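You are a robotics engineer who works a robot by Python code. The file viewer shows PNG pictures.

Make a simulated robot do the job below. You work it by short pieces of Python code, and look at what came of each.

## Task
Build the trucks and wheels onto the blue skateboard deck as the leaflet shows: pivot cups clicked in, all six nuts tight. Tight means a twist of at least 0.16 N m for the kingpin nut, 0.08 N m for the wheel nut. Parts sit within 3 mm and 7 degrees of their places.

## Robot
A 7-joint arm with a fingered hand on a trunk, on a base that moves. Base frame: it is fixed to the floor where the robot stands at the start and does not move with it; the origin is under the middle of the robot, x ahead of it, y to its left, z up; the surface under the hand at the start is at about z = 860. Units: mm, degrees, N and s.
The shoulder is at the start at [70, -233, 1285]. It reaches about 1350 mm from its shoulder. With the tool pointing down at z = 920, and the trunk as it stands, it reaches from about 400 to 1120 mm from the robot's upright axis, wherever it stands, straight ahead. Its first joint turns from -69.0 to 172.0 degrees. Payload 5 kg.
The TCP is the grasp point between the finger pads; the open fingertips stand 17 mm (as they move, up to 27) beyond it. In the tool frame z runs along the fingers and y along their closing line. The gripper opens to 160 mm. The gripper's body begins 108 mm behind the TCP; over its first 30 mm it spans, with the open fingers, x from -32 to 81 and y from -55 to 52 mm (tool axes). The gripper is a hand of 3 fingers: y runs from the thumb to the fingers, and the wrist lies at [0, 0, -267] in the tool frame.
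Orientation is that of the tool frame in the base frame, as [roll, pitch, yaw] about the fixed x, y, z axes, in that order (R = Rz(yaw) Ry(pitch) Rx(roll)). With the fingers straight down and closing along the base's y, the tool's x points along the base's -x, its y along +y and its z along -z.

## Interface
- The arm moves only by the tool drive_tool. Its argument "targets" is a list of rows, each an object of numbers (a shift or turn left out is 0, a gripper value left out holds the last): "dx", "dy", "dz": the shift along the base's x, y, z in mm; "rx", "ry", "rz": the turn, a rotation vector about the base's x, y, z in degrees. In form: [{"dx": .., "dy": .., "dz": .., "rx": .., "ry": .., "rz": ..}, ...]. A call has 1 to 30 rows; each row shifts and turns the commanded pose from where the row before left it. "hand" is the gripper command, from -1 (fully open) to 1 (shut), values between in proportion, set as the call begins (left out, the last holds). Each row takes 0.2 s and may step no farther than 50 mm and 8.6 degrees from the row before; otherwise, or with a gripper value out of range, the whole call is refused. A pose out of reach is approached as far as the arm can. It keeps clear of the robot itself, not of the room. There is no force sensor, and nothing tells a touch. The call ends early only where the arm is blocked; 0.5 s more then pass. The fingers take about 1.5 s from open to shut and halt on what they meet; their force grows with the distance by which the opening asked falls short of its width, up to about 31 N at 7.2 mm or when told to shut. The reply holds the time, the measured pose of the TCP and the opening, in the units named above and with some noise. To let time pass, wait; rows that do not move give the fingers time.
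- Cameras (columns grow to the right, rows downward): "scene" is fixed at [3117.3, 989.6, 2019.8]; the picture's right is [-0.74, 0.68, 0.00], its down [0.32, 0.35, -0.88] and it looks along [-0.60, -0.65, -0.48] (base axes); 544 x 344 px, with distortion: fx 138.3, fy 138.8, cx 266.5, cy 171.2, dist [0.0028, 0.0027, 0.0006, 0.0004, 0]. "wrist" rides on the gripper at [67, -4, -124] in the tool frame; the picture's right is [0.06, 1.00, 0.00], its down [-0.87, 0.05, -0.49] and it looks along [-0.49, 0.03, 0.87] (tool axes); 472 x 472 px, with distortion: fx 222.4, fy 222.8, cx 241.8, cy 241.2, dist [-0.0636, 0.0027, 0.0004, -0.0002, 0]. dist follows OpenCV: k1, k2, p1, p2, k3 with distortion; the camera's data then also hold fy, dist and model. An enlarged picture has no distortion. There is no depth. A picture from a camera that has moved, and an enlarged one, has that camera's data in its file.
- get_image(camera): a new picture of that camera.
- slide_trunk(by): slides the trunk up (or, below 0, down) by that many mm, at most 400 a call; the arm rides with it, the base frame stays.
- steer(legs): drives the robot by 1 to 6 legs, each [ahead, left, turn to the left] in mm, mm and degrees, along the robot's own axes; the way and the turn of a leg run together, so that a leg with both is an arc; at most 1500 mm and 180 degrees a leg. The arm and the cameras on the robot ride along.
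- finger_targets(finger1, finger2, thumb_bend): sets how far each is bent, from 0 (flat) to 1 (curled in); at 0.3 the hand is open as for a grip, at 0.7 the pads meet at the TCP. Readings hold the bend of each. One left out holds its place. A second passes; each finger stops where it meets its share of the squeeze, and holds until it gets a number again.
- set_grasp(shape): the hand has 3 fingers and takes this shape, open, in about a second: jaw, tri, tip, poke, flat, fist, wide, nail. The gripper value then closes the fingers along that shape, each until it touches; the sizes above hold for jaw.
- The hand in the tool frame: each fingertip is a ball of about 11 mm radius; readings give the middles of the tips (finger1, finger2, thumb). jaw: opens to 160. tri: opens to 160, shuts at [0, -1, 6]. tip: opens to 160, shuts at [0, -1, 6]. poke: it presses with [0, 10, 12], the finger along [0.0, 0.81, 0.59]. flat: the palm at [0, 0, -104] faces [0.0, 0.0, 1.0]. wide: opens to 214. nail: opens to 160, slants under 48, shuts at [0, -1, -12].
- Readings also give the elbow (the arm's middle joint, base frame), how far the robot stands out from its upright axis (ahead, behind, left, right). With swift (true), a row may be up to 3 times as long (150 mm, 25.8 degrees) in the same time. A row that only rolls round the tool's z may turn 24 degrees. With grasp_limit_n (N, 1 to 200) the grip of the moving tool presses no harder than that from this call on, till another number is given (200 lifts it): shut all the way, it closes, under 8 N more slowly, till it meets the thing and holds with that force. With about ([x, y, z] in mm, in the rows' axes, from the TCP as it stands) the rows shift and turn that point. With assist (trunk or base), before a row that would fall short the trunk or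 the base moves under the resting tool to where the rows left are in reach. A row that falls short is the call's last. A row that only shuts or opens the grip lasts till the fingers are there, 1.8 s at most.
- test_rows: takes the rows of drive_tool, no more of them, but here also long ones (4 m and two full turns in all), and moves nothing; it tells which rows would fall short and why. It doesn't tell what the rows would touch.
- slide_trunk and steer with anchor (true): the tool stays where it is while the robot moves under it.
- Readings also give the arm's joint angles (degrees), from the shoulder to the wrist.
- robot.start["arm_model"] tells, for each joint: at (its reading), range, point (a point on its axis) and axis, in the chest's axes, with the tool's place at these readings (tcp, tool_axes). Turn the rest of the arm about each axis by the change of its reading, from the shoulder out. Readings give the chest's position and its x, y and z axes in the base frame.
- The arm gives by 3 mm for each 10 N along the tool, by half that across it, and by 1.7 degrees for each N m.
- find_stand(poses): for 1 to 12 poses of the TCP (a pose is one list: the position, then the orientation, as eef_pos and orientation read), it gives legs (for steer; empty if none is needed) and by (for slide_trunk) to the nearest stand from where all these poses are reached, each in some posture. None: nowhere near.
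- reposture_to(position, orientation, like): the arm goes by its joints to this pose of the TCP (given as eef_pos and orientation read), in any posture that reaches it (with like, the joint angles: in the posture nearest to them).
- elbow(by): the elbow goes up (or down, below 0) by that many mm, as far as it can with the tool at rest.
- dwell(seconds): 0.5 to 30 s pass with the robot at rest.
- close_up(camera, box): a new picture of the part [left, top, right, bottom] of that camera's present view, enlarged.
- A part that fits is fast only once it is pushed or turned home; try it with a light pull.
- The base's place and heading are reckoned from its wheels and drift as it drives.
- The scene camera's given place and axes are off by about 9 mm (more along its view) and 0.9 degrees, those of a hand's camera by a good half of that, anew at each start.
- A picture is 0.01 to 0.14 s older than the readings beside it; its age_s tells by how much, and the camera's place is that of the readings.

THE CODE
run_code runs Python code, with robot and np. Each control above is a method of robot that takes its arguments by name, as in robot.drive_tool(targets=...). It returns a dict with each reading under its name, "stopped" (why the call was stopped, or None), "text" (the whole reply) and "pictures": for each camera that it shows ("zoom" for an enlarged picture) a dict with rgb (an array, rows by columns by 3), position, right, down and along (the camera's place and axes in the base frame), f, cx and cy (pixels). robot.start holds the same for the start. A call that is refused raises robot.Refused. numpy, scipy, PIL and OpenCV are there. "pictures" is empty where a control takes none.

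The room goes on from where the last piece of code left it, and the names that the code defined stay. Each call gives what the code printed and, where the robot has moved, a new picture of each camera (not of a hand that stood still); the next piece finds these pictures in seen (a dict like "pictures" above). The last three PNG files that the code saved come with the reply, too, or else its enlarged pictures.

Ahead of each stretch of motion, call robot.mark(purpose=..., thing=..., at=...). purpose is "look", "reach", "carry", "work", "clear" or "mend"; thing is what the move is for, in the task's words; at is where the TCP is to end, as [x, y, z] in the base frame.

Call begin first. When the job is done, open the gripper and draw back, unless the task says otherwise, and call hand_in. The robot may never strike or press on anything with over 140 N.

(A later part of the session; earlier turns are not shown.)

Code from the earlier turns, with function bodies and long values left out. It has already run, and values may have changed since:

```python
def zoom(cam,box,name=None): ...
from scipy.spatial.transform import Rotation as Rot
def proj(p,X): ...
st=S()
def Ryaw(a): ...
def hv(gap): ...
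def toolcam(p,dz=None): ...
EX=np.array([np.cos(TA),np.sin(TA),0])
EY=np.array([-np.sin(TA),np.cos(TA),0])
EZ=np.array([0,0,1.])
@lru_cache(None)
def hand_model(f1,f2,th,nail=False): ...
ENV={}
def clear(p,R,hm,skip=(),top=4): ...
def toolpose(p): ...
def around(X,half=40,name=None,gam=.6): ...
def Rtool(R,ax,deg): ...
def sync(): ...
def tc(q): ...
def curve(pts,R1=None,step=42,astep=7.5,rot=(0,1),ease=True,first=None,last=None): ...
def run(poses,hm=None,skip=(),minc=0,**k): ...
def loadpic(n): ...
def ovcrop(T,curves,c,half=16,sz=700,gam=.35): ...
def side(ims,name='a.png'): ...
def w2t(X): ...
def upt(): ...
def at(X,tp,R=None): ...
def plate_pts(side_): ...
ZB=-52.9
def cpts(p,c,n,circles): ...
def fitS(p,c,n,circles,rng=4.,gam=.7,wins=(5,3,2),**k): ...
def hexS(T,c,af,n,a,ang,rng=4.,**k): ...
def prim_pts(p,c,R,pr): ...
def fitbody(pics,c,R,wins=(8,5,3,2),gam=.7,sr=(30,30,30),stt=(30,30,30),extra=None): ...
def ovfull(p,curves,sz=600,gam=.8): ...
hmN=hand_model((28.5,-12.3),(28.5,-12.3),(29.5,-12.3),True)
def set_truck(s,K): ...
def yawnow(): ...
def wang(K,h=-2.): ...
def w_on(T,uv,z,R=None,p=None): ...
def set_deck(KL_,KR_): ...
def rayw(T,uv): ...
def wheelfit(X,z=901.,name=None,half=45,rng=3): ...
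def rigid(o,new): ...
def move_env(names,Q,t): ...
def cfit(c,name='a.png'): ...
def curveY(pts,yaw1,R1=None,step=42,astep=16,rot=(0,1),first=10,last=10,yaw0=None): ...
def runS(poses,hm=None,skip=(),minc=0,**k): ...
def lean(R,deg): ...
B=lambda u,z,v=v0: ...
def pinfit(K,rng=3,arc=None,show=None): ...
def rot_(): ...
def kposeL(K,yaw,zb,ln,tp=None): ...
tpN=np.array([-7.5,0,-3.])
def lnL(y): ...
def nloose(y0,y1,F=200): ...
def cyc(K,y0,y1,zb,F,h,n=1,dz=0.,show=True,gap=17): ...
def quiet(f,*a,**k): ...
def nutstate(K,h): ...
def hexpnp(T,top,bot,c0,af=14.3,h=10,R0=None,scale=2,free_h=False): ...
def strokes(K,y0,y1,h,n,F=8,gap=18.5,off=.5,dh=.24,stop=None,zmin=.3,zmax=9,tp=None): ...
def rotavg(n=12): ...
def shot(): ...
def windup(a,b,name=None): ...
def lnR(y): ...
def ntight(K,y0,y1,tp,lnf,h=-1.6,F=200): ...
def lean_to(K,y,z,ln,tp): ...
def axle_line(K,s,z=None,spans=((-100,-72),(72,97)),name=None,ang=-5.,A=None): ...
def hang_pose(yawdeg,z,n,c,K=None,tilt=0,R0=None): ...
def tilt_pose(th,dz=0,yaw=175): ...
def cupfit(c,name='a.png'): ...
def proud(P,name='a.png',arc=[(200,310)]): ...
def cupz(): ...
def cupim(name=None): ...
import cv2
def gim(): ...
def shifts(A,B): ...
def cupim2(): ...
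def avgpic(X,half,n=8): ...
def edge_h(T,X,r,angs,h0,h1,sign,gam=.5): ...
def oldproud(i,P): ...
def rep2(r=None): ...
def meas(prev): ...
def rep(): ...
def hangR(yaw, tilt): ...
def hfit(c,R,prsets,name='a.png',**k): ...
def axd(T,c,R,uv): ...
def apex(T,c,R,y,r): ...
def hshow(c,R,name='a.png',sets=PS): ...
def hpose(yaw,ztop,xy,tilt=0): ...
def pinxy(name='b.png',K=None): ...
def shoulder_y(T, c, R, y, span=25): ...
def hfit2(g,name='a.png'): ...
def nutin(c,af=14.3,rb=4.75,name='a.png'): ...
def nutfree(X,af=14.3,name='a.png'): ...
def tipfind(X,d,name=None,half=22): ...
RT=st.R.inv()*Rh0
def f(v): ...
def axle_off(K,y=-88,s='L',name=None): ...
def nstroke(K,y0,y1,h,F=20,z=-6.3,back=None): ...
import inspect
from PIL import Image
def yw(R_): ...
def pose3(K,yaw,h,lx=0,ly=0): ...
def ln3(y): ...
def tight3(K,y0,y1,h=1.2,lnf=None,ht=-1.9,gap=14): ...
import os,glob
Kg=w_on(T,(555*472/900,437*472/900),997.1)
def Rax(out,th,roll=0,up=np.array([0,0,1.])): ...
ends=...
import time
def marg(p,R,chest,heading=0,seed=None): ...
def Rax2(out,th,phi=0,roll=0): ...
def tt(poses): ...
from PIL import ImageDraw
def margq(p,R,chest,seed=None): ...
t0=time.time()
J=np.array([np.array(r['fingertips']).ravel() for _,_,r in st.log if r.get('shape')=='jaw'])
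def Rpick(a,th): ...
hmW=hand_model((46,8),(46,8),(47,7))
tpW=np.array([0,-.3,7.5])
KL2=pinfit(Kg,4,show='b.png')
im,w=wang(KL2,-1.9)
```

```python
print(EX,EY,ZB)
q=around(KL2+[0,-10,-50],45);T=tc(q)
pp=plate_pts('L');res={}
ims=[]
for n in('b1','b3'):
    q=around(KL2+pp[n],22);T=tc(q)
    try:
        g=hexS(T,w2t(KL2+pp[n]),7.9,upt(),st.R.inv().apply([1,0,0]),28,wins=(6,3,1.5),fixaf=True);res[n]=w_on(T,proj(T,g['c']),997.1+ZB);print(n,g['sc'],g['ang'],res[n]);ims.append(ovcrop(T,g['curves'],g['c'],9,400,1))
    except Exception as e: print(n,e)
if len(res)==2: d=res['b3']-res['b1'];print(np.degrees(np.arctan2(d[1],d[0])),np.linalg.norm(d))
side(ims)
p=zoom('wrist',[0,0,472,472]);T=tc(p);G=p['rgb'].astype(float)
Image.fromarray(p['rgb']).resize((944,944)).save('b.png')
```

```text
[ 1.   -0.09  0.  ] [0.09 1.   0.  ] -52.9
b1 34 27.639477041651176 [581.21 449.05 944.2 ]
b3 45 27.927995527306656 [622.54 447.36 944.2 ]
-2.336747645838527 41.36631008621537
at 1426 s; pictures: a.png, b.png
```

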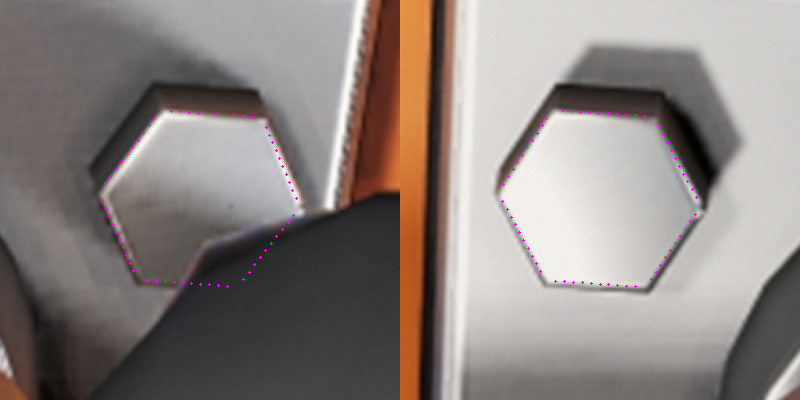

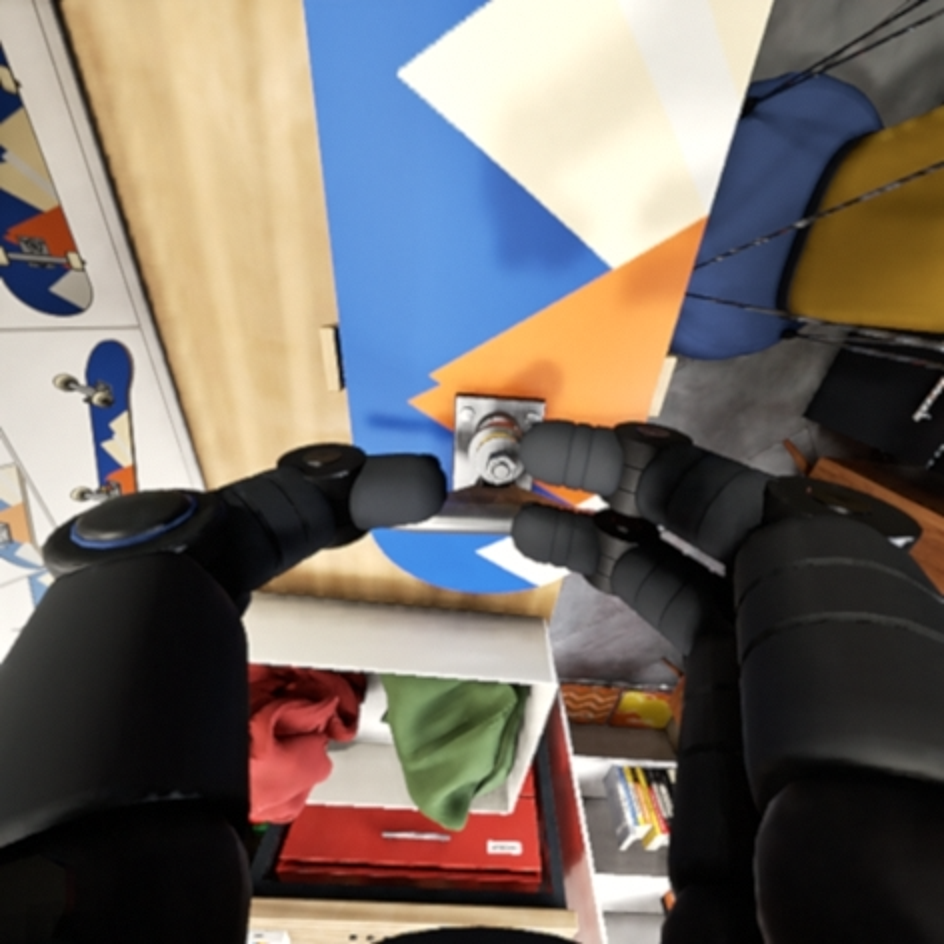

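```python
def set_axes(deg):
    global EX,EY,RT
    EX=np.array([np.cos(np.radians(deg)),np.sin(np.radians(deg)),0]);EY=np.array([-EX[1],EX[0],0]);RT=np.c_[EX,EY,EZ] if not isinstance(RT,Rot) else Rot.from_euler('z',deg,degrees=True)
print(type(RT),RT)
EX0,EY0,RT0=EX.copy(),EY.copy(),RT
Q_=np.array([[np.cos(np.radians(2.8)),-np.sin(np.radians(2.8))],[np.sin(np.radians(2.8)),np.cos(np.radians(2.8))]])
names=[n for n in ENV if n.startswith(('deck','plate','king','piv','boss','stack','tail','hbody','hmid','haxle','hring','web'))]
move_env(names,Q_,KL2[:2]-Q_@np.array([617.3,462.]))
print(ENV['kingR'],ENV['kingL'])
KS=KL2.copy();lnL2=lambda y:lnL(y-2.8)
P1=kposeL(KS,126,-6.3,lnL2(126),tpN);print(clear(*P1,hand_model((21,-11.5),(21,-11.5),(23,-13),True),['kingL','stackL'],3))
robot.mark(purpose='mend',thing='kingpin nut',at=list(map(float,P1[0])))
ps=curveY([P1[0]+[0,0,22],P1[0]],126,P1[1],yaw0=yawnow()%360,step=30,astep=14,rot=(0,.75),first=12,last=5)
runS(ps+[ps[-1]]);KS2=pinfit(KS,3);im,w=wang(KS2,-1.9);side([im])
```

```text
<class 'scipy.spatial.transform._rotation.Rotation'> Rotation.from_matrix(array([[-0.36, -0.93,  0.  ],
                            [-0.93,  0.36,  0.  ],
                            [-0.  ,  0.  , -1.  ]]))
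('cyl', array([594.57,  91.6 ]), 4.8, 940, np.float64(997.5)) ('cyl', array([602.49, 459.93]), 4.8, 940, 997.1)
[(2.8, 'hmidL', 'th1'), (3.6, 'hbodyL', 'th2'), (6.8, 'haxleL', 'th1')]
t 1427.0 cmd [606.74 454.57 987.81] meas-cmd [ 2.47 -0.98 -0.45] rot [-0.26  0.28 -0.37] gap 21.2 q [105, -1, -115, 106, -61, 4, -20] 
pin [601.97 459.59 997.1 ] 0.34
yaw 126  flats in room 47.0 (np.float64(-1.72), np.float64(41.0), np.int64(27), 57) [[14.1, 21.1, -11.8], [-15.2, 21.7, -12.1], [-0.5, -23.0, -12.6]]
at 1427 s; pictures: scene, wrist, a.png
```

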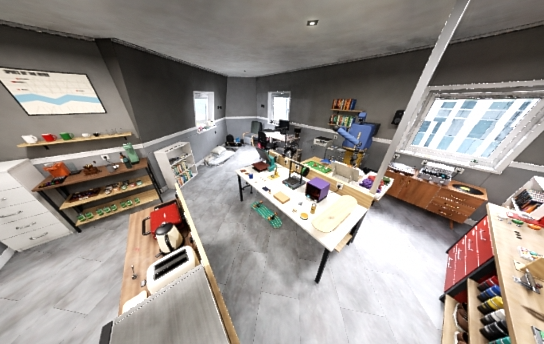

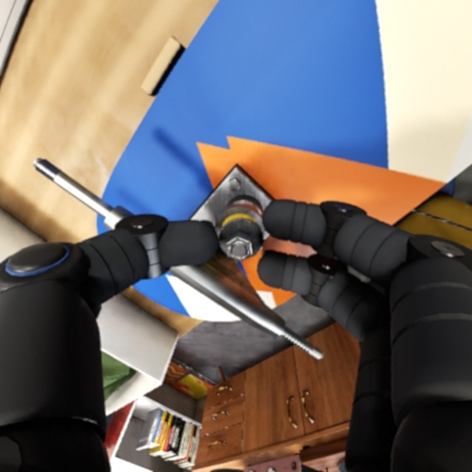

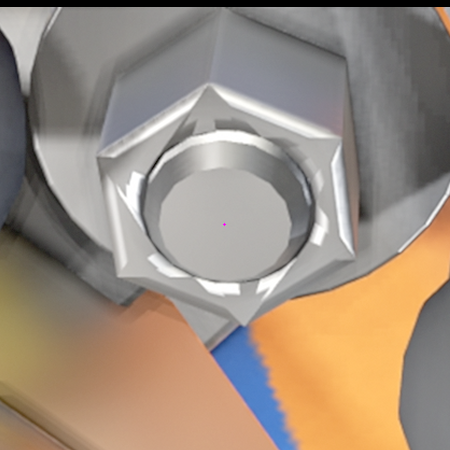

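```python
robot.mark(purpose='work',thing='kingpin nut',at=[602,452,988])
w=ntight(KS2,126,94,tpN,lnL2,h=-1.8)
def deckang(K,s='L'):
    pp=plate_pts(s);o=[]
    for n in('b1','b3'):
        q=around(K+pp[n],22);T=tc(q)
        try:
            g=hexS(T,w2t(K+pp[n]),7.9,upt(),st.R.inv().apply([1,0,0]),28,wins=(6,3,1.5),fixaf=True);o.append((n,int(g['sc']),round(g['ang']-30,1),np.round(w_on(T,proj(T,g['c']),K[2]+ZB),1).tolist()))
        except Exception as e: pass
    print(o)
deckang(KS2);print(pinfit(KS2,3))
```

```text
closed [[14.7, -0.7, -16.6], [-15.5, 15.7, -10.0], [0.3, -13.1, -12.5]]
yaw 94  flats in room 46.7 (np.float64(-1.81), np.float64(12.7), np.int64(44), 69) [[14.7, 20.5, -12.4], [-14.8, 21.6, -10.8], [0.1, -23.5, -13.6]]
  wind-up (array([ 0.48, -0.52,  1.38]), array([1.6, 3.5, 0.9]), 151, 0.42) by readings [ 0.22 -0.08 -0.02] t 1430.5
[('b1', 21, np.float64(-2.0), [582.2, 447.1, 944.2]), ('b3', 45, np.float64(-2.0), [623.0, 447.0, 944.2])]
pin [602.13 460.1  997.1 ] 0.29
[602.13 460.1  997.1 ]
at 1431 s; pictures: scene, wrist, a.png
```

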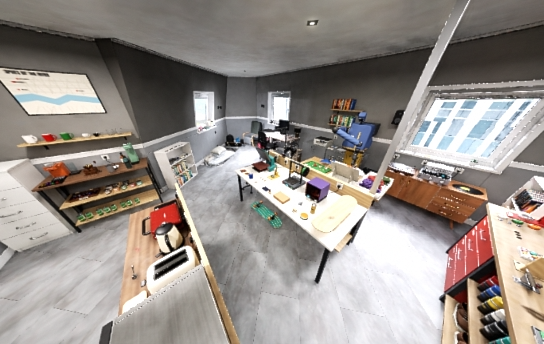

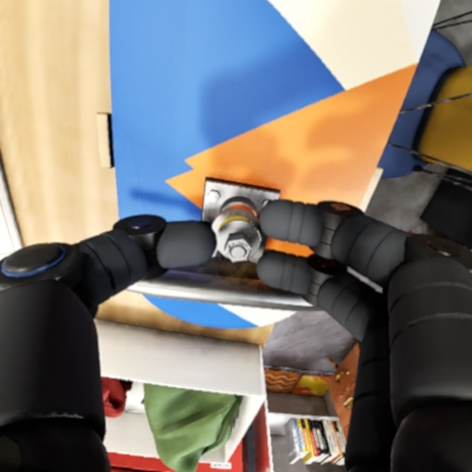

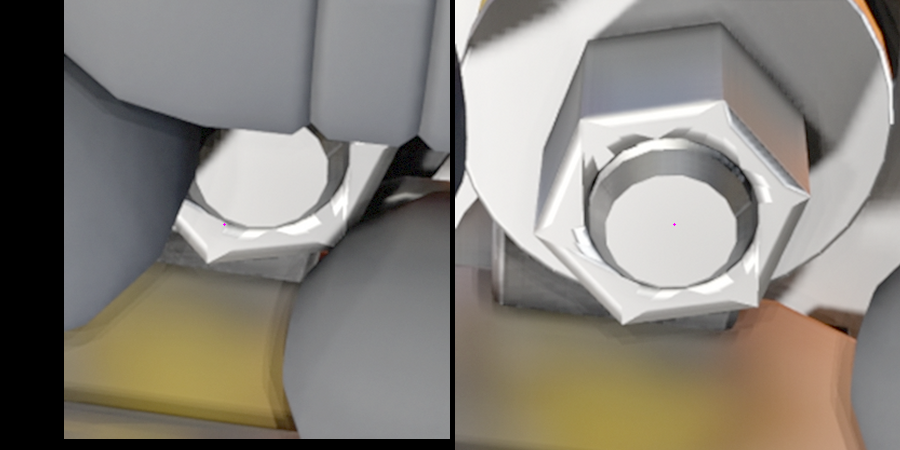

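```python
fs=sorted(glob.glob('pics/*'),key=os.path.getmtime); print(len(fs)); print(fs[-30:])
for i in range(len(st.log)-16,len(st.log)): print(i,st.log[i][2]['clock'],'%.0f'%yw(st.log[i][1]),st.log[i][0].round(1),list(st.log[i][2]['pictures'].keys()))
```

```text
6964
['pics/3428_wrist.json', 'pics/035_wrist.png', 'pics/3477_scene.json', 'pics/4135_wrist.png', 'pics/453_scene.json', 'pics/2990_zoom.png', 'pics/466_wrist.png', 'pics/1024_wrist.png', 'pics/3391_zoom.png', 'pics/1526_wrist.json', 'pics/1980_wrist.json', 'pics/840_wrist.png', 'pics/3248_zoom.json', 'pics/2076_zoom.json', 'pics/1600_wrist.json', 'pics/3352_zoom.png', 'pics/840_scene.png', 'pics/1897_scene.json', 'pics/2714_zoom.png', 'pics/3906_wrist.png', 'pics/238_wrist.json', 'pics/2868_zoom.png', 'pics/3004_scene.json', 'pics/2114_zoom.png', 'pics/3981_wrist.png', 'pics/1631_zoom.json', 'pics/3685_wrist.json', 'pics/2499_wrist.json', 'pics/123_zoom.png', 'pics/3102_wrist.png']
707 1405.3 70 [614.5 455.7 987.8] []
708 1406.6 70 [614.5 455.7 987.8] []
709 1407.9 121 [621.1 456.4 987.8] []
710 1409.9 95 [617.8 455.2 987.8] []
711 1411.4 95 [617.8 455.2 987.8] []
712 1412.5 130 [621.9 457.4 987.8] []
713 1414.6 110 [619.4 455.8 987.8] []
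714 1416.2 110 [619.4 455.8 987.8] []
715 1417.2 121 [619.9 464.6 986.2] []
716 1419.1 106 [619.4 463.4 985.9] []
717 1423.6 106 [619.4 463.4 985.9] []
718 1424.5 106 [ 619.4  463.4 1001.9] []
719 1425.6 88 [ 612.  436. 1048.] []
720 1427.0 126 [606.7 454.6 987.8] []
721 1429.2 94 [602.5 452.1 987.8] []
722 1430.5 94 [602.5 452.1 987.8] []
at 1431 s; pictures: none, as the robot has not moved
```

```python
ns=sorted([int(os.path.basename(f).split('_')[0]) for f in glob.glob('pics/*_wrist.json')]);print(ns[-5:])
def pose_of(n):
    d=loadpic('%03d_wrist'%n);m,R_=toolpose(d);return d,m,R_
sel={}
for n in ns[-90:]:
    d,m,R_=pose_of(n);key=(int(round(yw(R_))),int(round(m[0]/4)*4),int(round(m[2]/5)*5));sel[key]=n
print(sel)
```

```text
[4237, 4240, 4242, 4244, 4246]
{(130, 624, 990): 4164, (68, 620, 990): 4102, (136, 624, 990): 4122, (68, 616, 990): 4112, (136, 624, 985): 4108, (70, 620, 990): 4138, (121, 624, 990): 4150, (70, 616, 990): 4148, (95, 620, 990): 4161, (110, 624, 990): 4174, (121, 620, 990): 4181, (105, 628, 990): 4183, (106, 624, 990): 4184, (106, 624, 985): 4192, (106, 624, 1000): 4207, (88, 616, 1050): 4221, (126, 608, 985): 4231, (94, 608, 990): 4233, (94, 604, 990): 4246}
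at 1431 s; pictures: none, as the robot has not moved
```

```python
def topv(d,p_,R_,c,z,half=130,px=3):
    T=tc(d);g=np.arange(-half,half,1/px);U,V=np.meshgrid(g,g);P=np.c_[c[0]-V.ravel(),c[1]-U.ravel(),np.full(U.size,z)]
    uv=proj(T,R_.inv().apply(P-p_)).astype(np.float32).reshape(len(g),len(g),2);return cv2.remap(d['rgb'],uv[...,0],uv[...,1],cv2.INTER_CUBIC)
A_=topv(loadpic('4161_wrist'),st.log[711][0],st.log[711][1],(617,400),936,150);B_=topv(loadpic('4246_wrist'),st.log[722][0],st.log[722][1],(617,400),936,150)
Image.fromarray(np.hstack([A_,B_])).save('a.png')
sift=cv2.SIFT_create(contrastThreshold=.01)
def bluemask(I): I=I.astype(float);return I[...,2]-I[...,0]
m=np.zeros(A_.shape[:2],np.uint8);m[120:760,330:860]=1
wm=np.array([[1,0,0],[0,1,44]],np.float32)
cc,wm=cv2.findTransformECC(bluemask(A_).astype(np.float32),bluemask(B_).astype(np.float32),wm,cv2.MOTION_EUCLIDEAN,(3,200,1e-6),m,5);print(cc,wm,np.degrees(np.arctan2(wm[1,0],wm[0,0])))
```

```text
0.9952975456464525 [[ 1.    0.02 -1.97]
 [-0.02  1.   49.13]] -1.3746452
at 1431 s; pictures: a.png
```

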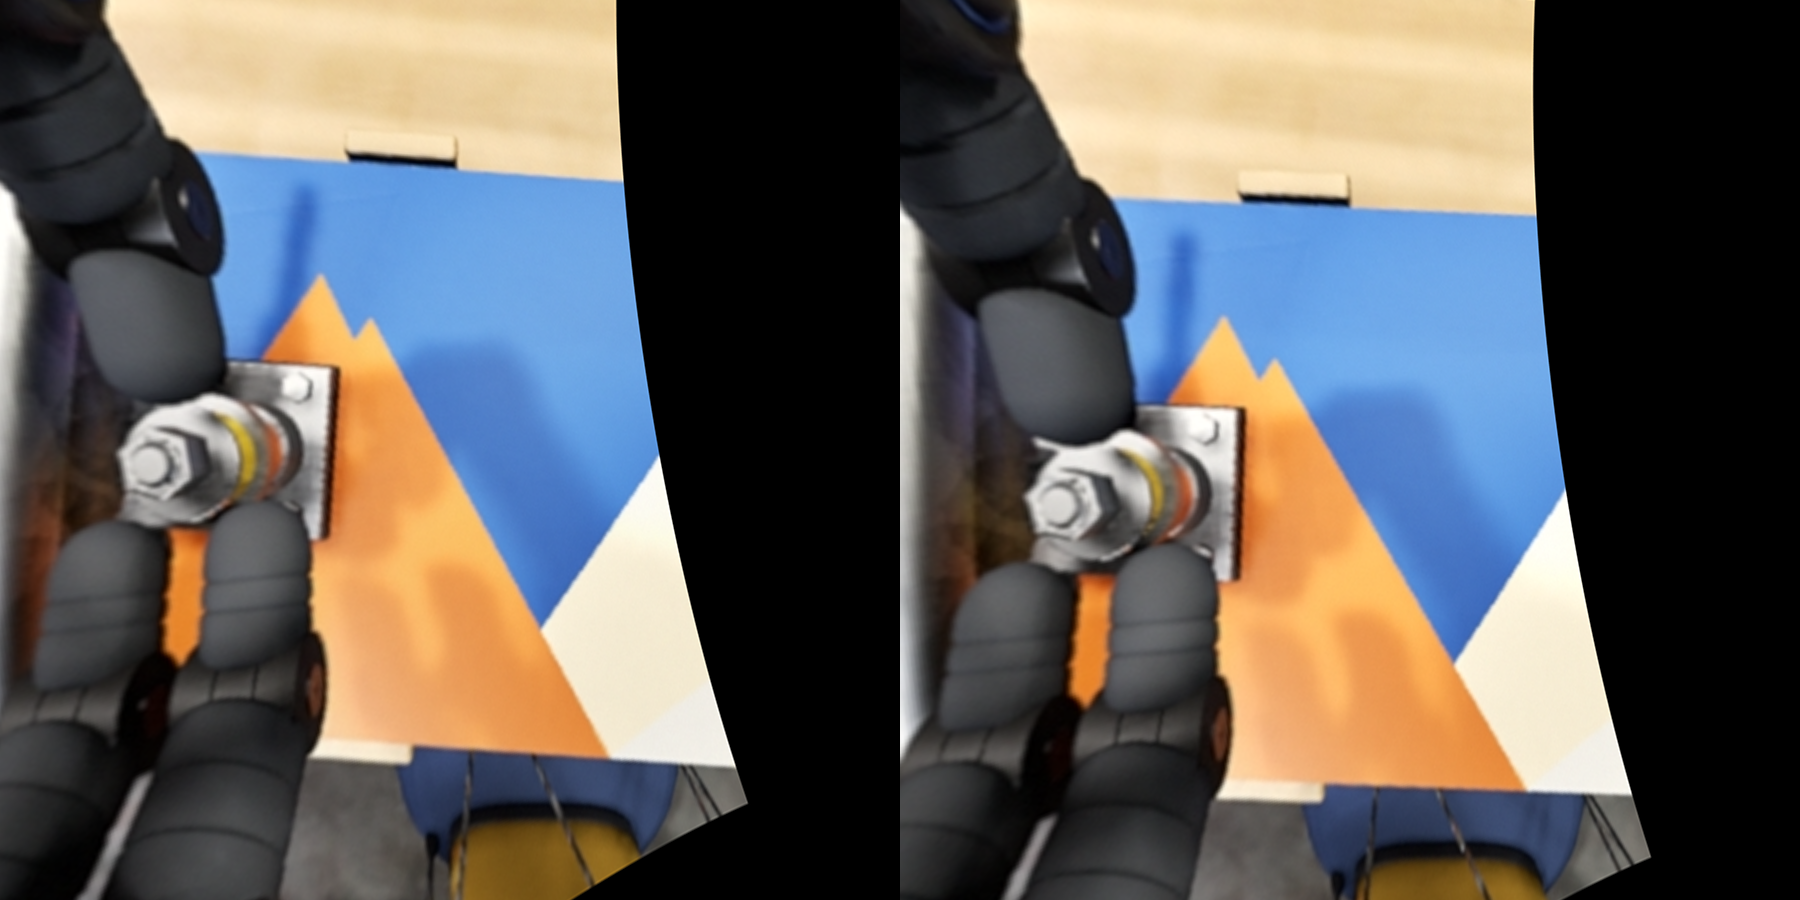

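```python
for i,(p_,R_,r) in enumerate(st.log):
    if i>480 and np.linalg.norm(p_[:2]-np.array([612,458]))<22 and 984<p_[2]<992 and r['shape']=='nail':
        Rm=Rot.from_euler('xyz',r['orientation'],degrees=True);ft_=np.array(r['fingertips'])[:,1]
        print(i,r['clock'],'yaw %.0f'%yw(R_),'C' if ft_[2]>-17.5 else ' ',np.round((Rm*R_.inv()).as_rotvec(degrees=True),2),np.round(R_.inv().apply(np.array(r['eef_pos'])-p_),1),ft_)
```

```text
626 1224.8 yaw 103 C [-0.24  0.15 -0.  ] [ 2.2 -1.   1.2] [  7.    7.7 -14. ]
627 1225.8 yaw 103   [-0.24  0.15 -0.  ] [ 2.5 -1.3  1.6] [ 18.8  18.  -21.3]
685 1355.5 yaw 130   [-0.47  0.25 -0.  ] [ 2.4 -0.7  1.9] [ 21.   21.2 -22.7]
686 1357.6 yaw 70 C [ 0.03  0.09 -0.5 ] [-0.6 -2.8 -0.2] [  0.9  16.1 -13.4]
687 1359.9 yaw 130   [-0.5  -0.03 -0.  ] [2.7 0.3 0.1] [ 21.2  21.5 -22.9]
688 1362.0 yaw 70 C [ 0.33  0.31 -0.4 ] [ 2.7 -4.1 -1.5] [  1.6  14.9 -12.6]
689 1364.1 yaw 130   [-0.27  0.17 -0.  ] [ 2.2  0.5 -1. ] [ 20.2  20.3 -21.7]
690 1366.4 yaw 68 C [-0.02  0.22 -0.4 ] [ 0.7 -3.2 -0.3] [  0.5  15.3 -12.9]
691 1368.6 yaw 136   [-0.43  0.28 -0.  ] [ 2.3  1.2 -0.2] [ 20.8  21.2 -22.8]
692 1370.9 yaw 68 C [ 0.11  0.28 -0.4 ] [ 1.5 -3.8 -0.4] [  0.8  14.7 -13.6]
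693 1373.2 yaw 136   [-0.07  0.07  0.1 ] [ 3.9  1.  -0.3] [ 20.3  20.1 -23.8]
694 1375.5 yaw 68 C [ 0.3  0.2 -0.4] [ 1.6 -2.5 -0.6] [  5.1  14.8 -14.1]
695 1377.9 yaw 136   [-0.35  0.06  0.3 ] [ 3.7 -0.2 -1. ] [ 19.9  21.1 -21.6]
696 1380.2 yaw 68 C [ 0.11  0.28 -0.1 ] [ 0.7 -3.4 -0.2] [  5.   15.  -14.7]
697 1382.5 yaw 136   [-0.43  0.13 -0.  ] [4.1 0.9 0.9] [ 20.   20.3 -24. ]
698 1384.8 yaw 68 C [ 0.17  0.15 -0.2 ] [ 1.5 -4.2  0.1] [  0.8  15.3 -12.9]
699 1387.3 yaw 136   [-0.36  0.35  0.1 ] [ 3.1 -1.2 -0.4] [ 21.3  20.4 -23.3]
700 1389.6 yaw 68 C [ 0.15  0.37 -0.4 ] [ 2.1 -5.2 -0.9] [  1.1  14.4 -12.9]
701 1392.1 yaw 136   [-0.35 -0.08  0.1 ] [2.1 1.2 0.8] [ 21.5  21.8 -21.8]
702 1394.4 yaw 68 C [ 0.1  0.5 -0.3] [ 1.7 -4.3 -1.3] [ -0.8  15.6 -12.9]
703 1396.9 yaw 136   [-0.14  0.14 -0.  ] [ 4.3 -0.1  0.8] [ 20.9  21.7 -23.8]
704 1399.9 yaw 70 C [0.03 0.09 0.1 ] [ 2.1 -3.8 -0.5] [ -0.8  14.5 -13.6]
705 1401.3 yaw 70   [-0. -0.  0.] [ 1.5 -4.4  0.2] [ 19.6  20.7 -22.7]
706 1402.6 yaw 121   [-0.24  0.    0.1 ] [3.  0.3 0.7] [ 21.5  20.7 -22.7]
707 1405.3 yaw 70 C [0.32 0.31 0.2 ] [ 0.9 -4.9 -1.1] [ -0.7  15.  -13.6]
708 1406.6 yaw 70   [0.1  0.28 0.1 ] [ 1.9 -3.6  1. ] [ 19.5  20.3 -22.8]
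709 1407.9 yaw 121   [-0.42  0.12  0.2 ] [ 1.8 -1.1  0.6] [ 20.8  20.3 -22.8]
710 1409.9 yaw 95 C [ 0.17  0.32 -0.3 ] [ 0.3 -4.1 -0.4] [ -1.3  14.8 -13.3]
711 1411.4 yaw 95   [-0.13  0.39 -0.2 ] [ 1.9 -2.5  0.1] [ 19.5  22.1 -22.5]
712 1412.5 yaw 130   [-0.36 -0.04  0.2 ] [ 3.5 -0.   2.6] [ 19.5  21.  -22.5]
713 1414.6 yaw 110 C [0.05 0.44 0.  ] [ 2.2 -3.4  0.4] [  1.2  14.9 -14. ]
714 1416.2 yaw 110   [0.03 0.22 0.1 ] [ 2.1 -0.7  0.4] [ 21.   21.5 -23.2]
715 1417.2 yaw 121   [-0.14  0.05 -0.4 ] [ 3.5 -0.7  0.2] [ 17.   16.5 -18.4]
716 1419.1 yaw 106 C [-0.05  0.19 -0.5 ] [ 3.6 -7.6 -1.9] [-4.  -4.2 -3.9]
717 1423.6 yaw 106   [-0.08  0.29 -0.2 ] [ 3.8 -3.1  0.6] [ 17.2  16.6 -19.2]
720 1427.0 yaw 126   [-0.29  0.23 -0.4 ] [ 2.3 -0.3  0.5] [ 21.1  21.7 -23. ]
721 1429.2 yaw 94 C [-0.04  0.6  -0.1 ] [-1.1 -6.1 -0.6] [ -0.7  15.7 -13.1]
722 1430.5 yaw 94   [-0.14  0.59 -0.1 ] [ 3.5 -3.5 -0.4] [ 20.5  21.6 -23.5]
at 1431 s; pictures: none, as the robot has not moved
```

```python
sc_=[]
for f in glob.glob('pics/*_zoom.png')+glob.glob('pics/*_wrist.png'):
    I=np.array(Image.open(f).convert('RGB').resize((118,118))).astype(int)
    red=(I[...,0]>120)&(I[...,1]<.32*I[...,0])&(I[...,2]<.32*I[...,0]);gr=(I[...,1]>I[...,0]+35)&(I[...,1]>I[...,2]+20)
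    if gr.mean()>.2 and red.mean()>.012: sc_.append((red.mean(),f))
sc_.sort(reverse=True);print(len(sc_));pick=[];
for s_,f in sc_:
    n=int(os.path.basename(f).split('_')[0])
    if all(abs(n-m)>6 for m,_ in pick): pick.append((n,f))
    if len(pick)==12: break
print(pick);W=Image.new('RGB',(1888,1416))
for i,(n,f) in enumerate(pick): W.paste(Image.open(f).convert('RGB').resize((472,472)),(472*(i%4),472*(i//4)))
W.save('a.png')
```

```text
70
[(2116, 'pics/2116_zoom.png'), (168, 'pics/168_zoom.png'), (2215, 'pics/2215_zoom.png'), (477, 'pics/477_wrist.png'), (453, 'pics/453_wrist.png'), (1354, 'pics/1354_wrist.png'), (1370, 'pics/1370_wrist.png'), (468, 'pics/468_wrist.png'), (445, 'pics/445_wrist.png'), (768, 'pics/768_wrist.png'), (460, 'pics/460_wrist.png'), (2208, 'pics/2208_wrist.png')]
at 1431 s; pictures: a.png
```

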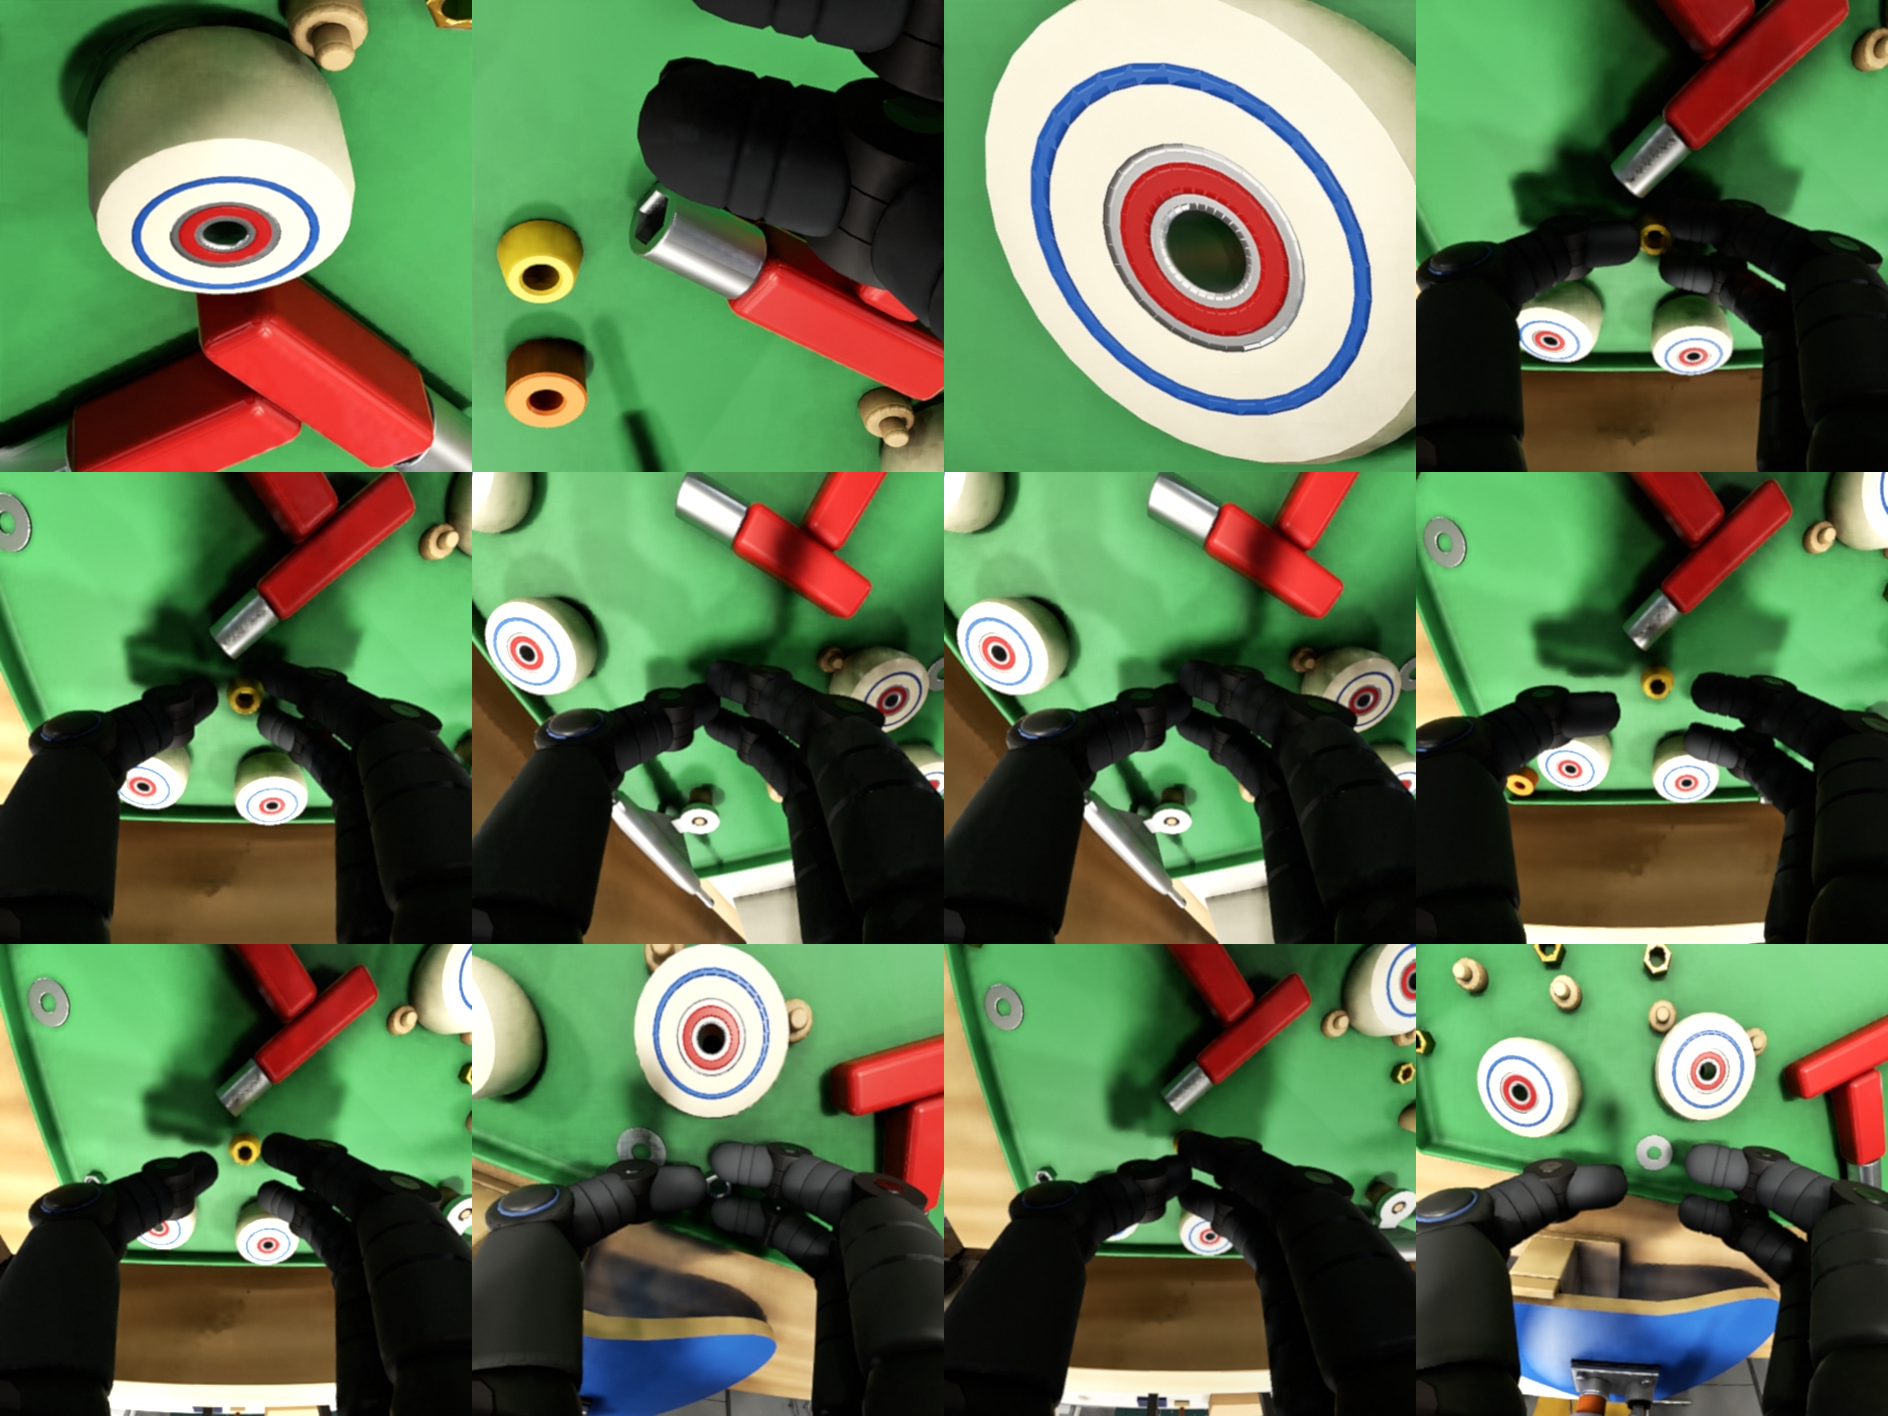

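```python
EXn=np.array([np.cos(np.radians(-2.3)),np.sin(np.radians(-2.3)),0]);EX=EXn;EY=np.array([-EX[1],EX[0],0])
KL=np.array([602.1,460.0,997.1]);KR=KL-369.8*EY;KR[2]=997.3;print(KR)
for nm,K in(('R',KR),('L',KL)):
    for ch in([5,250,1414],[135,250,1414],[5,250,1300],[-150,250,1414]):
        print(nm,ch,[(a,margq(K+[0,0,52],Rpick(a,90),np.array(ch,float))) for a in(50,70,90,110,130)])
up=(st.p+[0,0,80],st.R);Pt=(np.array([828,-88,960.]),Ryaw(32.5))
print(tt([up,Pt,(np.array([720,0,1090.]),Rpick(60,45)),(KR+[0,0,75],Rpick(90,90)),(KR+[0,0,52],Rpick(110,90)),(KR+[0,0,52],Rpick(70,90)),(KL+[0,0,100],Rpick(90,90)),(KL+[0,0,52],Rpick(110,90)),(KL+[0,0,52],Rpick(60,90))]))
```

```text
[587.26  90.5  997.3 ]
R [5, 250, 1414] [(50, (14, -42)), (70, (22, -38)), (90, (32, -45)), (110, (43, -56)), (130, (32, -75))]
R [135, 250, 1414] [(50, (5, -54)), (70, (11, -45)), (90, (19, -47)), (110, (28, -57)), (130, (33, -73))]
R [5, 250, 1300] [(50, (5, -35)), (70, (14, -28)), (90, (24, -31)), (110, (35, -43)), (130, (33, -63))]
R [-150, 250, 1414] [(50, (28, -32)), (70, (38, -32)), (90, (51, -45)), (110, (40, -58)), (130, (16, -9))]
L [5, 250, 1414] [(50, (19, -65)), (70, (24, -48)), (90, (33, -44)), (110, (44, -46)), (130, (43, -53))]
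L [135, 250, 1414] [(50, (10, -82)), (70, (13, -59)), (90, (20, -47)), (110, (30, -46)), (130, (41, -50))]
L [5, 250, 1300] [(50, (11, -60)), (70, (16, -38)), (90, (25, -33)), (110, (37, -35)), (130, (46, -41))]
L [-150, 250, 1414] [(50, (33, -49)), (70, (40, -42)), (90, (51, -43)), (110, (46, -48)), (130, (35, -52))]
every row is in reach
fingertips at the last pose, as now bent (base frame): [[582.0, 457.0, 1034.0], [581.0, 458.0, 1064.0], [618.0, 434.0, 1049.0]]
at 1431 s; pictures: scene, wrist
```

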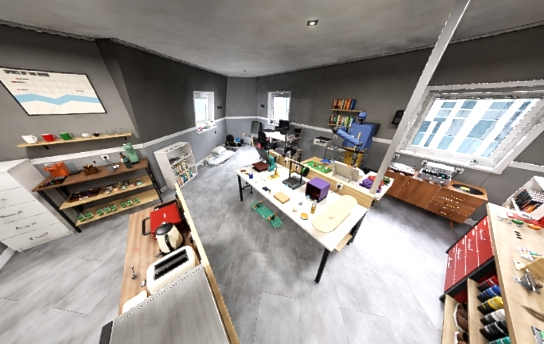

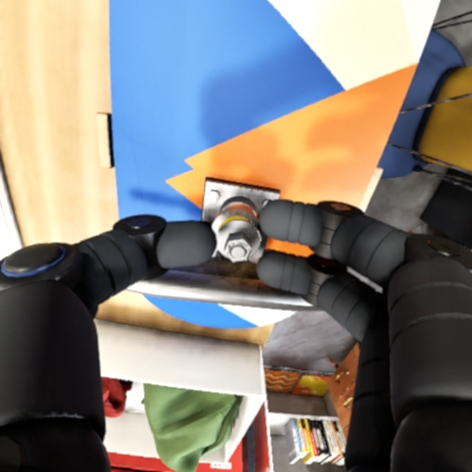

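```python
robot.mark(purpose='reach',thing='T-tool',at=[828,-88,885])
ps=curveY([st.p+[0,-2,25],[625,400,1062],[740,100,1050],[822,-80,975],[828,-88,950]],32.5,yaw0=yawnow()%360,step=90,astep=14,rot=(.08,.9),first=12,last=14)
runS(ps,hmN,['kingL','stackL'],minc=-50)
r=robot.set_grasp(shape='jaw');st.last=r
p=zoom('wrist',[0,0,472,472]);Image.fromarray(p['rgb']).resize((944,944)).save('a.png');Tt=tc(p);Pt0=(st.p.copy(),st.R)
```

```text
clear [(13.4, 'hbodyL', 'f22', 0), (13.9, 'web2L', 'f22', 0), (14.3, 'hmidL', 'f22', 0)] 14
t 1433.9 cmd [828. -88. 950.] meas-cmd [ 2.68 -1.44 -0.27] rot [0.17 0.29 0.07] gap 20.8 q [100, 41, -121, 89, -66, 8, 16]
at 1435 s; pictures: scene, wrist, a.png
```

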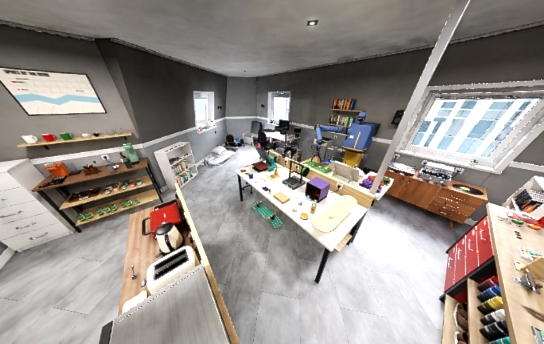

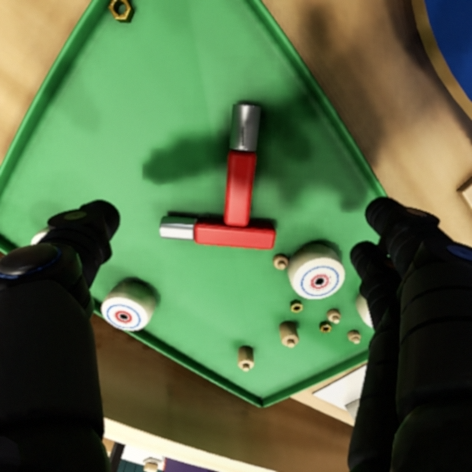

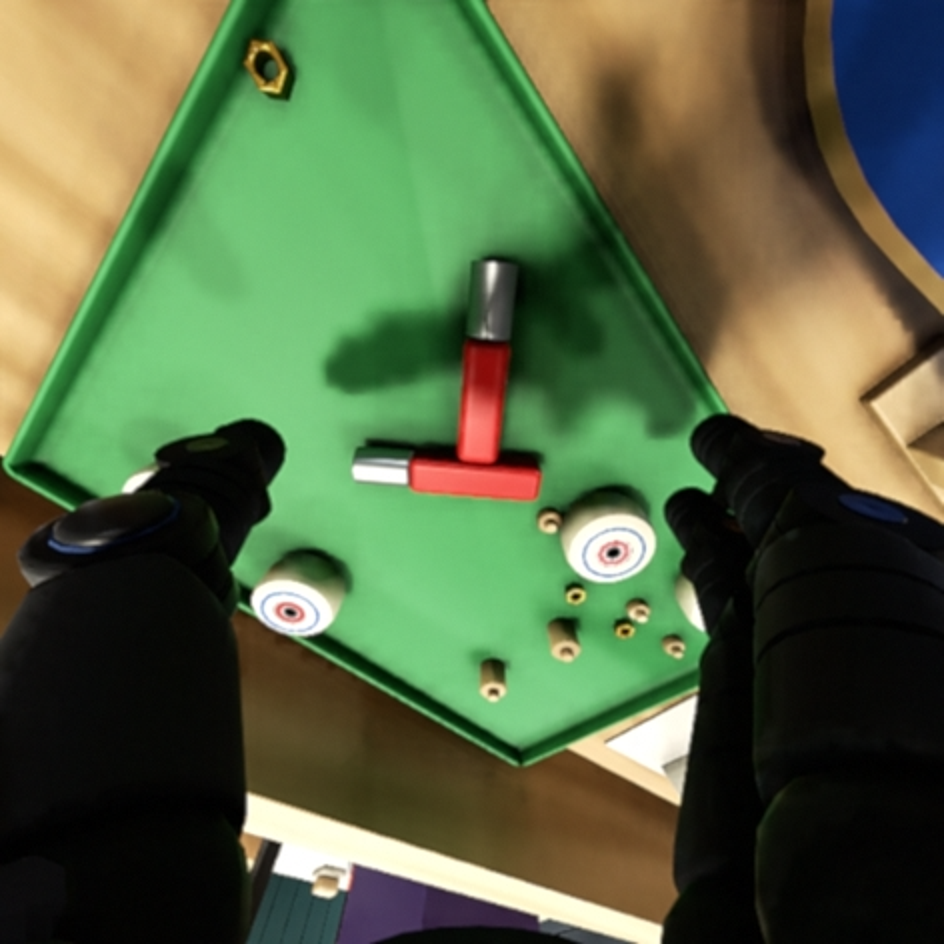

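```python
p=zoom('wrist',[150,90,310,260]);Tt=tc(p);print(p['rgb'].shape)
def planeview(T,c,z,ax,half=70,px=7,gam=.7):
    """picture rectified on the level plane z; ax = direction that points up in the view"""
    ax=np.array(ax,float);ay=np.cross(ax,[0,0,1.]);g=np.arange(-half,half,1/px);U,V=np.meshgrid(g,g);P=np.r_[c[:2],z]+U.reshape(-1,1)*ay-V.reshape(-1,1)*ax
    uv=proj(T,st.R.inv().apply(P-st.p)).astype(np.float32).reshape(len(g),len(g),2);I=cv2.remap(T['rgb'],uv[...,0],uv[...,1],cv2.INTER_CUBIC)
    im=Image.fromarray((255*(I/255.)**gam).astype(np.uint8));d=ImageDraw.Draw(im)
    for k in range(-half,half+1,10):
        x=(k+half)*px;d.line([(x,0),(x,8)],fill=(255,255,0));d.text((x+2,8),str(k),fill=(255,255,0));d.line([(0,x),(8,x)],fill=(255,255,0));d.text((10,x-5),str(-k),fill=(255,255,0))
    return im
ax=st.R.apply([1,0,0]);print(ax,np.cross(ax,[0,0,1.]),st.R.apply([0,1,0]))
planeview(Tt,st.p,878.,ax,80,7).save('a.png')
```

```text
(472, 472, 3)
[-0.84 -0.54 -0.  ] [-0.54  0.84  0.  ] [-0.54  0.84  0.  ]
at 1435 s; pictures: a.png
```

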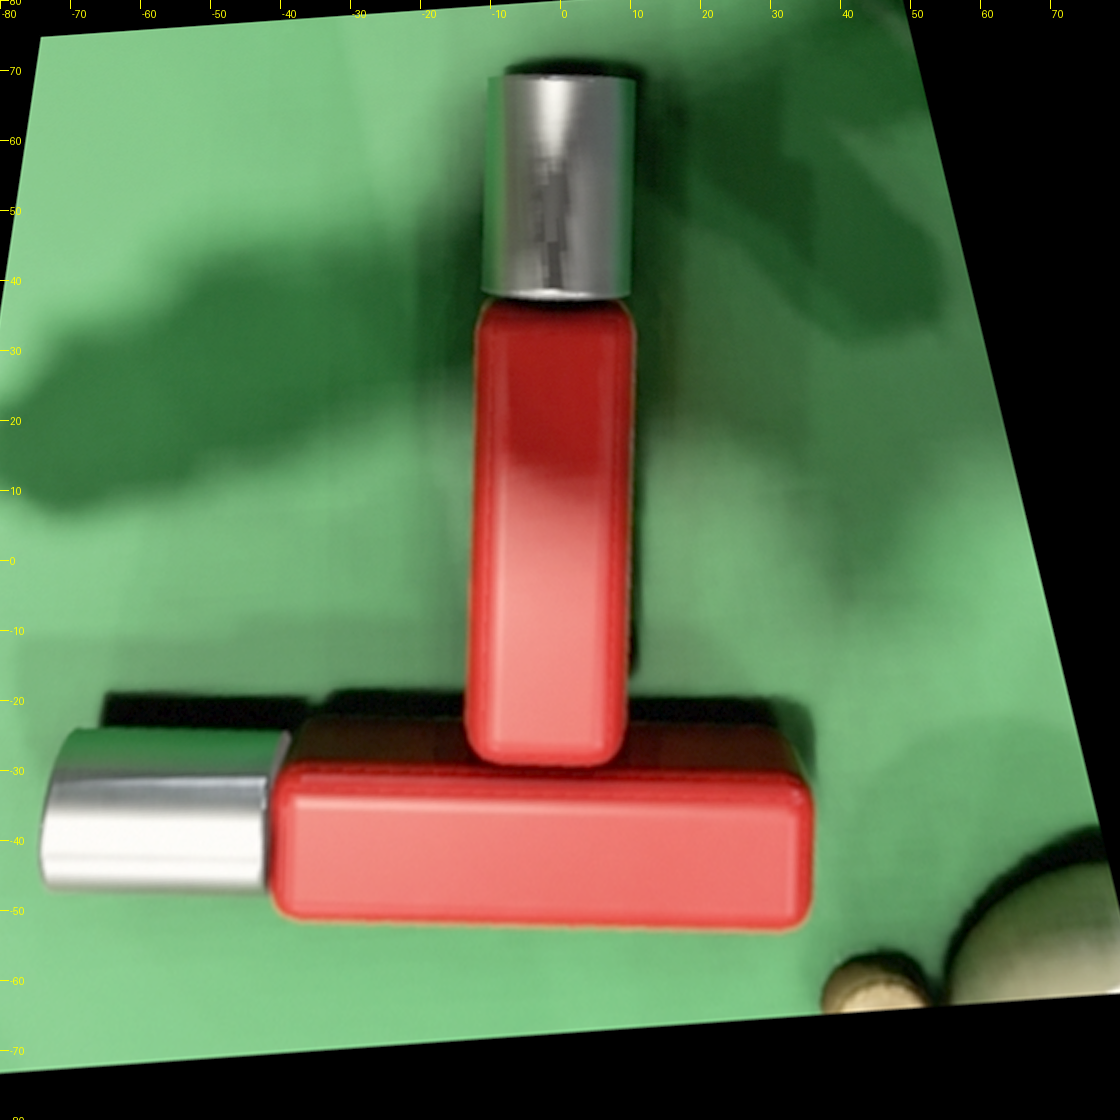

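```python
ay=st.R.apply([0,1,0]);G0=np.r_[(st.p+8*ax-1.2*ay)[:2],885.]
Rg=Rtool(st.R,[0,0,1],1.3);print(Rg.apply([1,0,0])@ay,yw(Rg))
robot.mark(purpose='reach',thing='T-tool',at=list(map(float,G0)))
ps=curve([G0+[0,0,25],G0],Rg,step=11,first=8,last=5)
run(ps+[ps[-1]],hand=hv(42));print(st.last['fingertips'])
p=zoom('wrist',[150,60,330,310]);Tt=tc(p);planeview(Tt,st.p,878.,st.R.apply([1,0,0]),70,7).save('a.png')
```

```text
0.022687333572781347 31.199999999999967
t 1437.5 cmd [821.9  -93.31 885.  ] meas-cmd [ 2.93 -2.95 -0.44] rot [-0.15  0.35 -0.22] gap 42.7 q [96, 40, -122, 88, -62, 6, 16] 
[[14.9, 30.7, 6.4], [-14.3, 31.1, 5.4], [0.3, -32.1, 3.7]]
at 1438 s; pictures: scene, wrist, a.png
```

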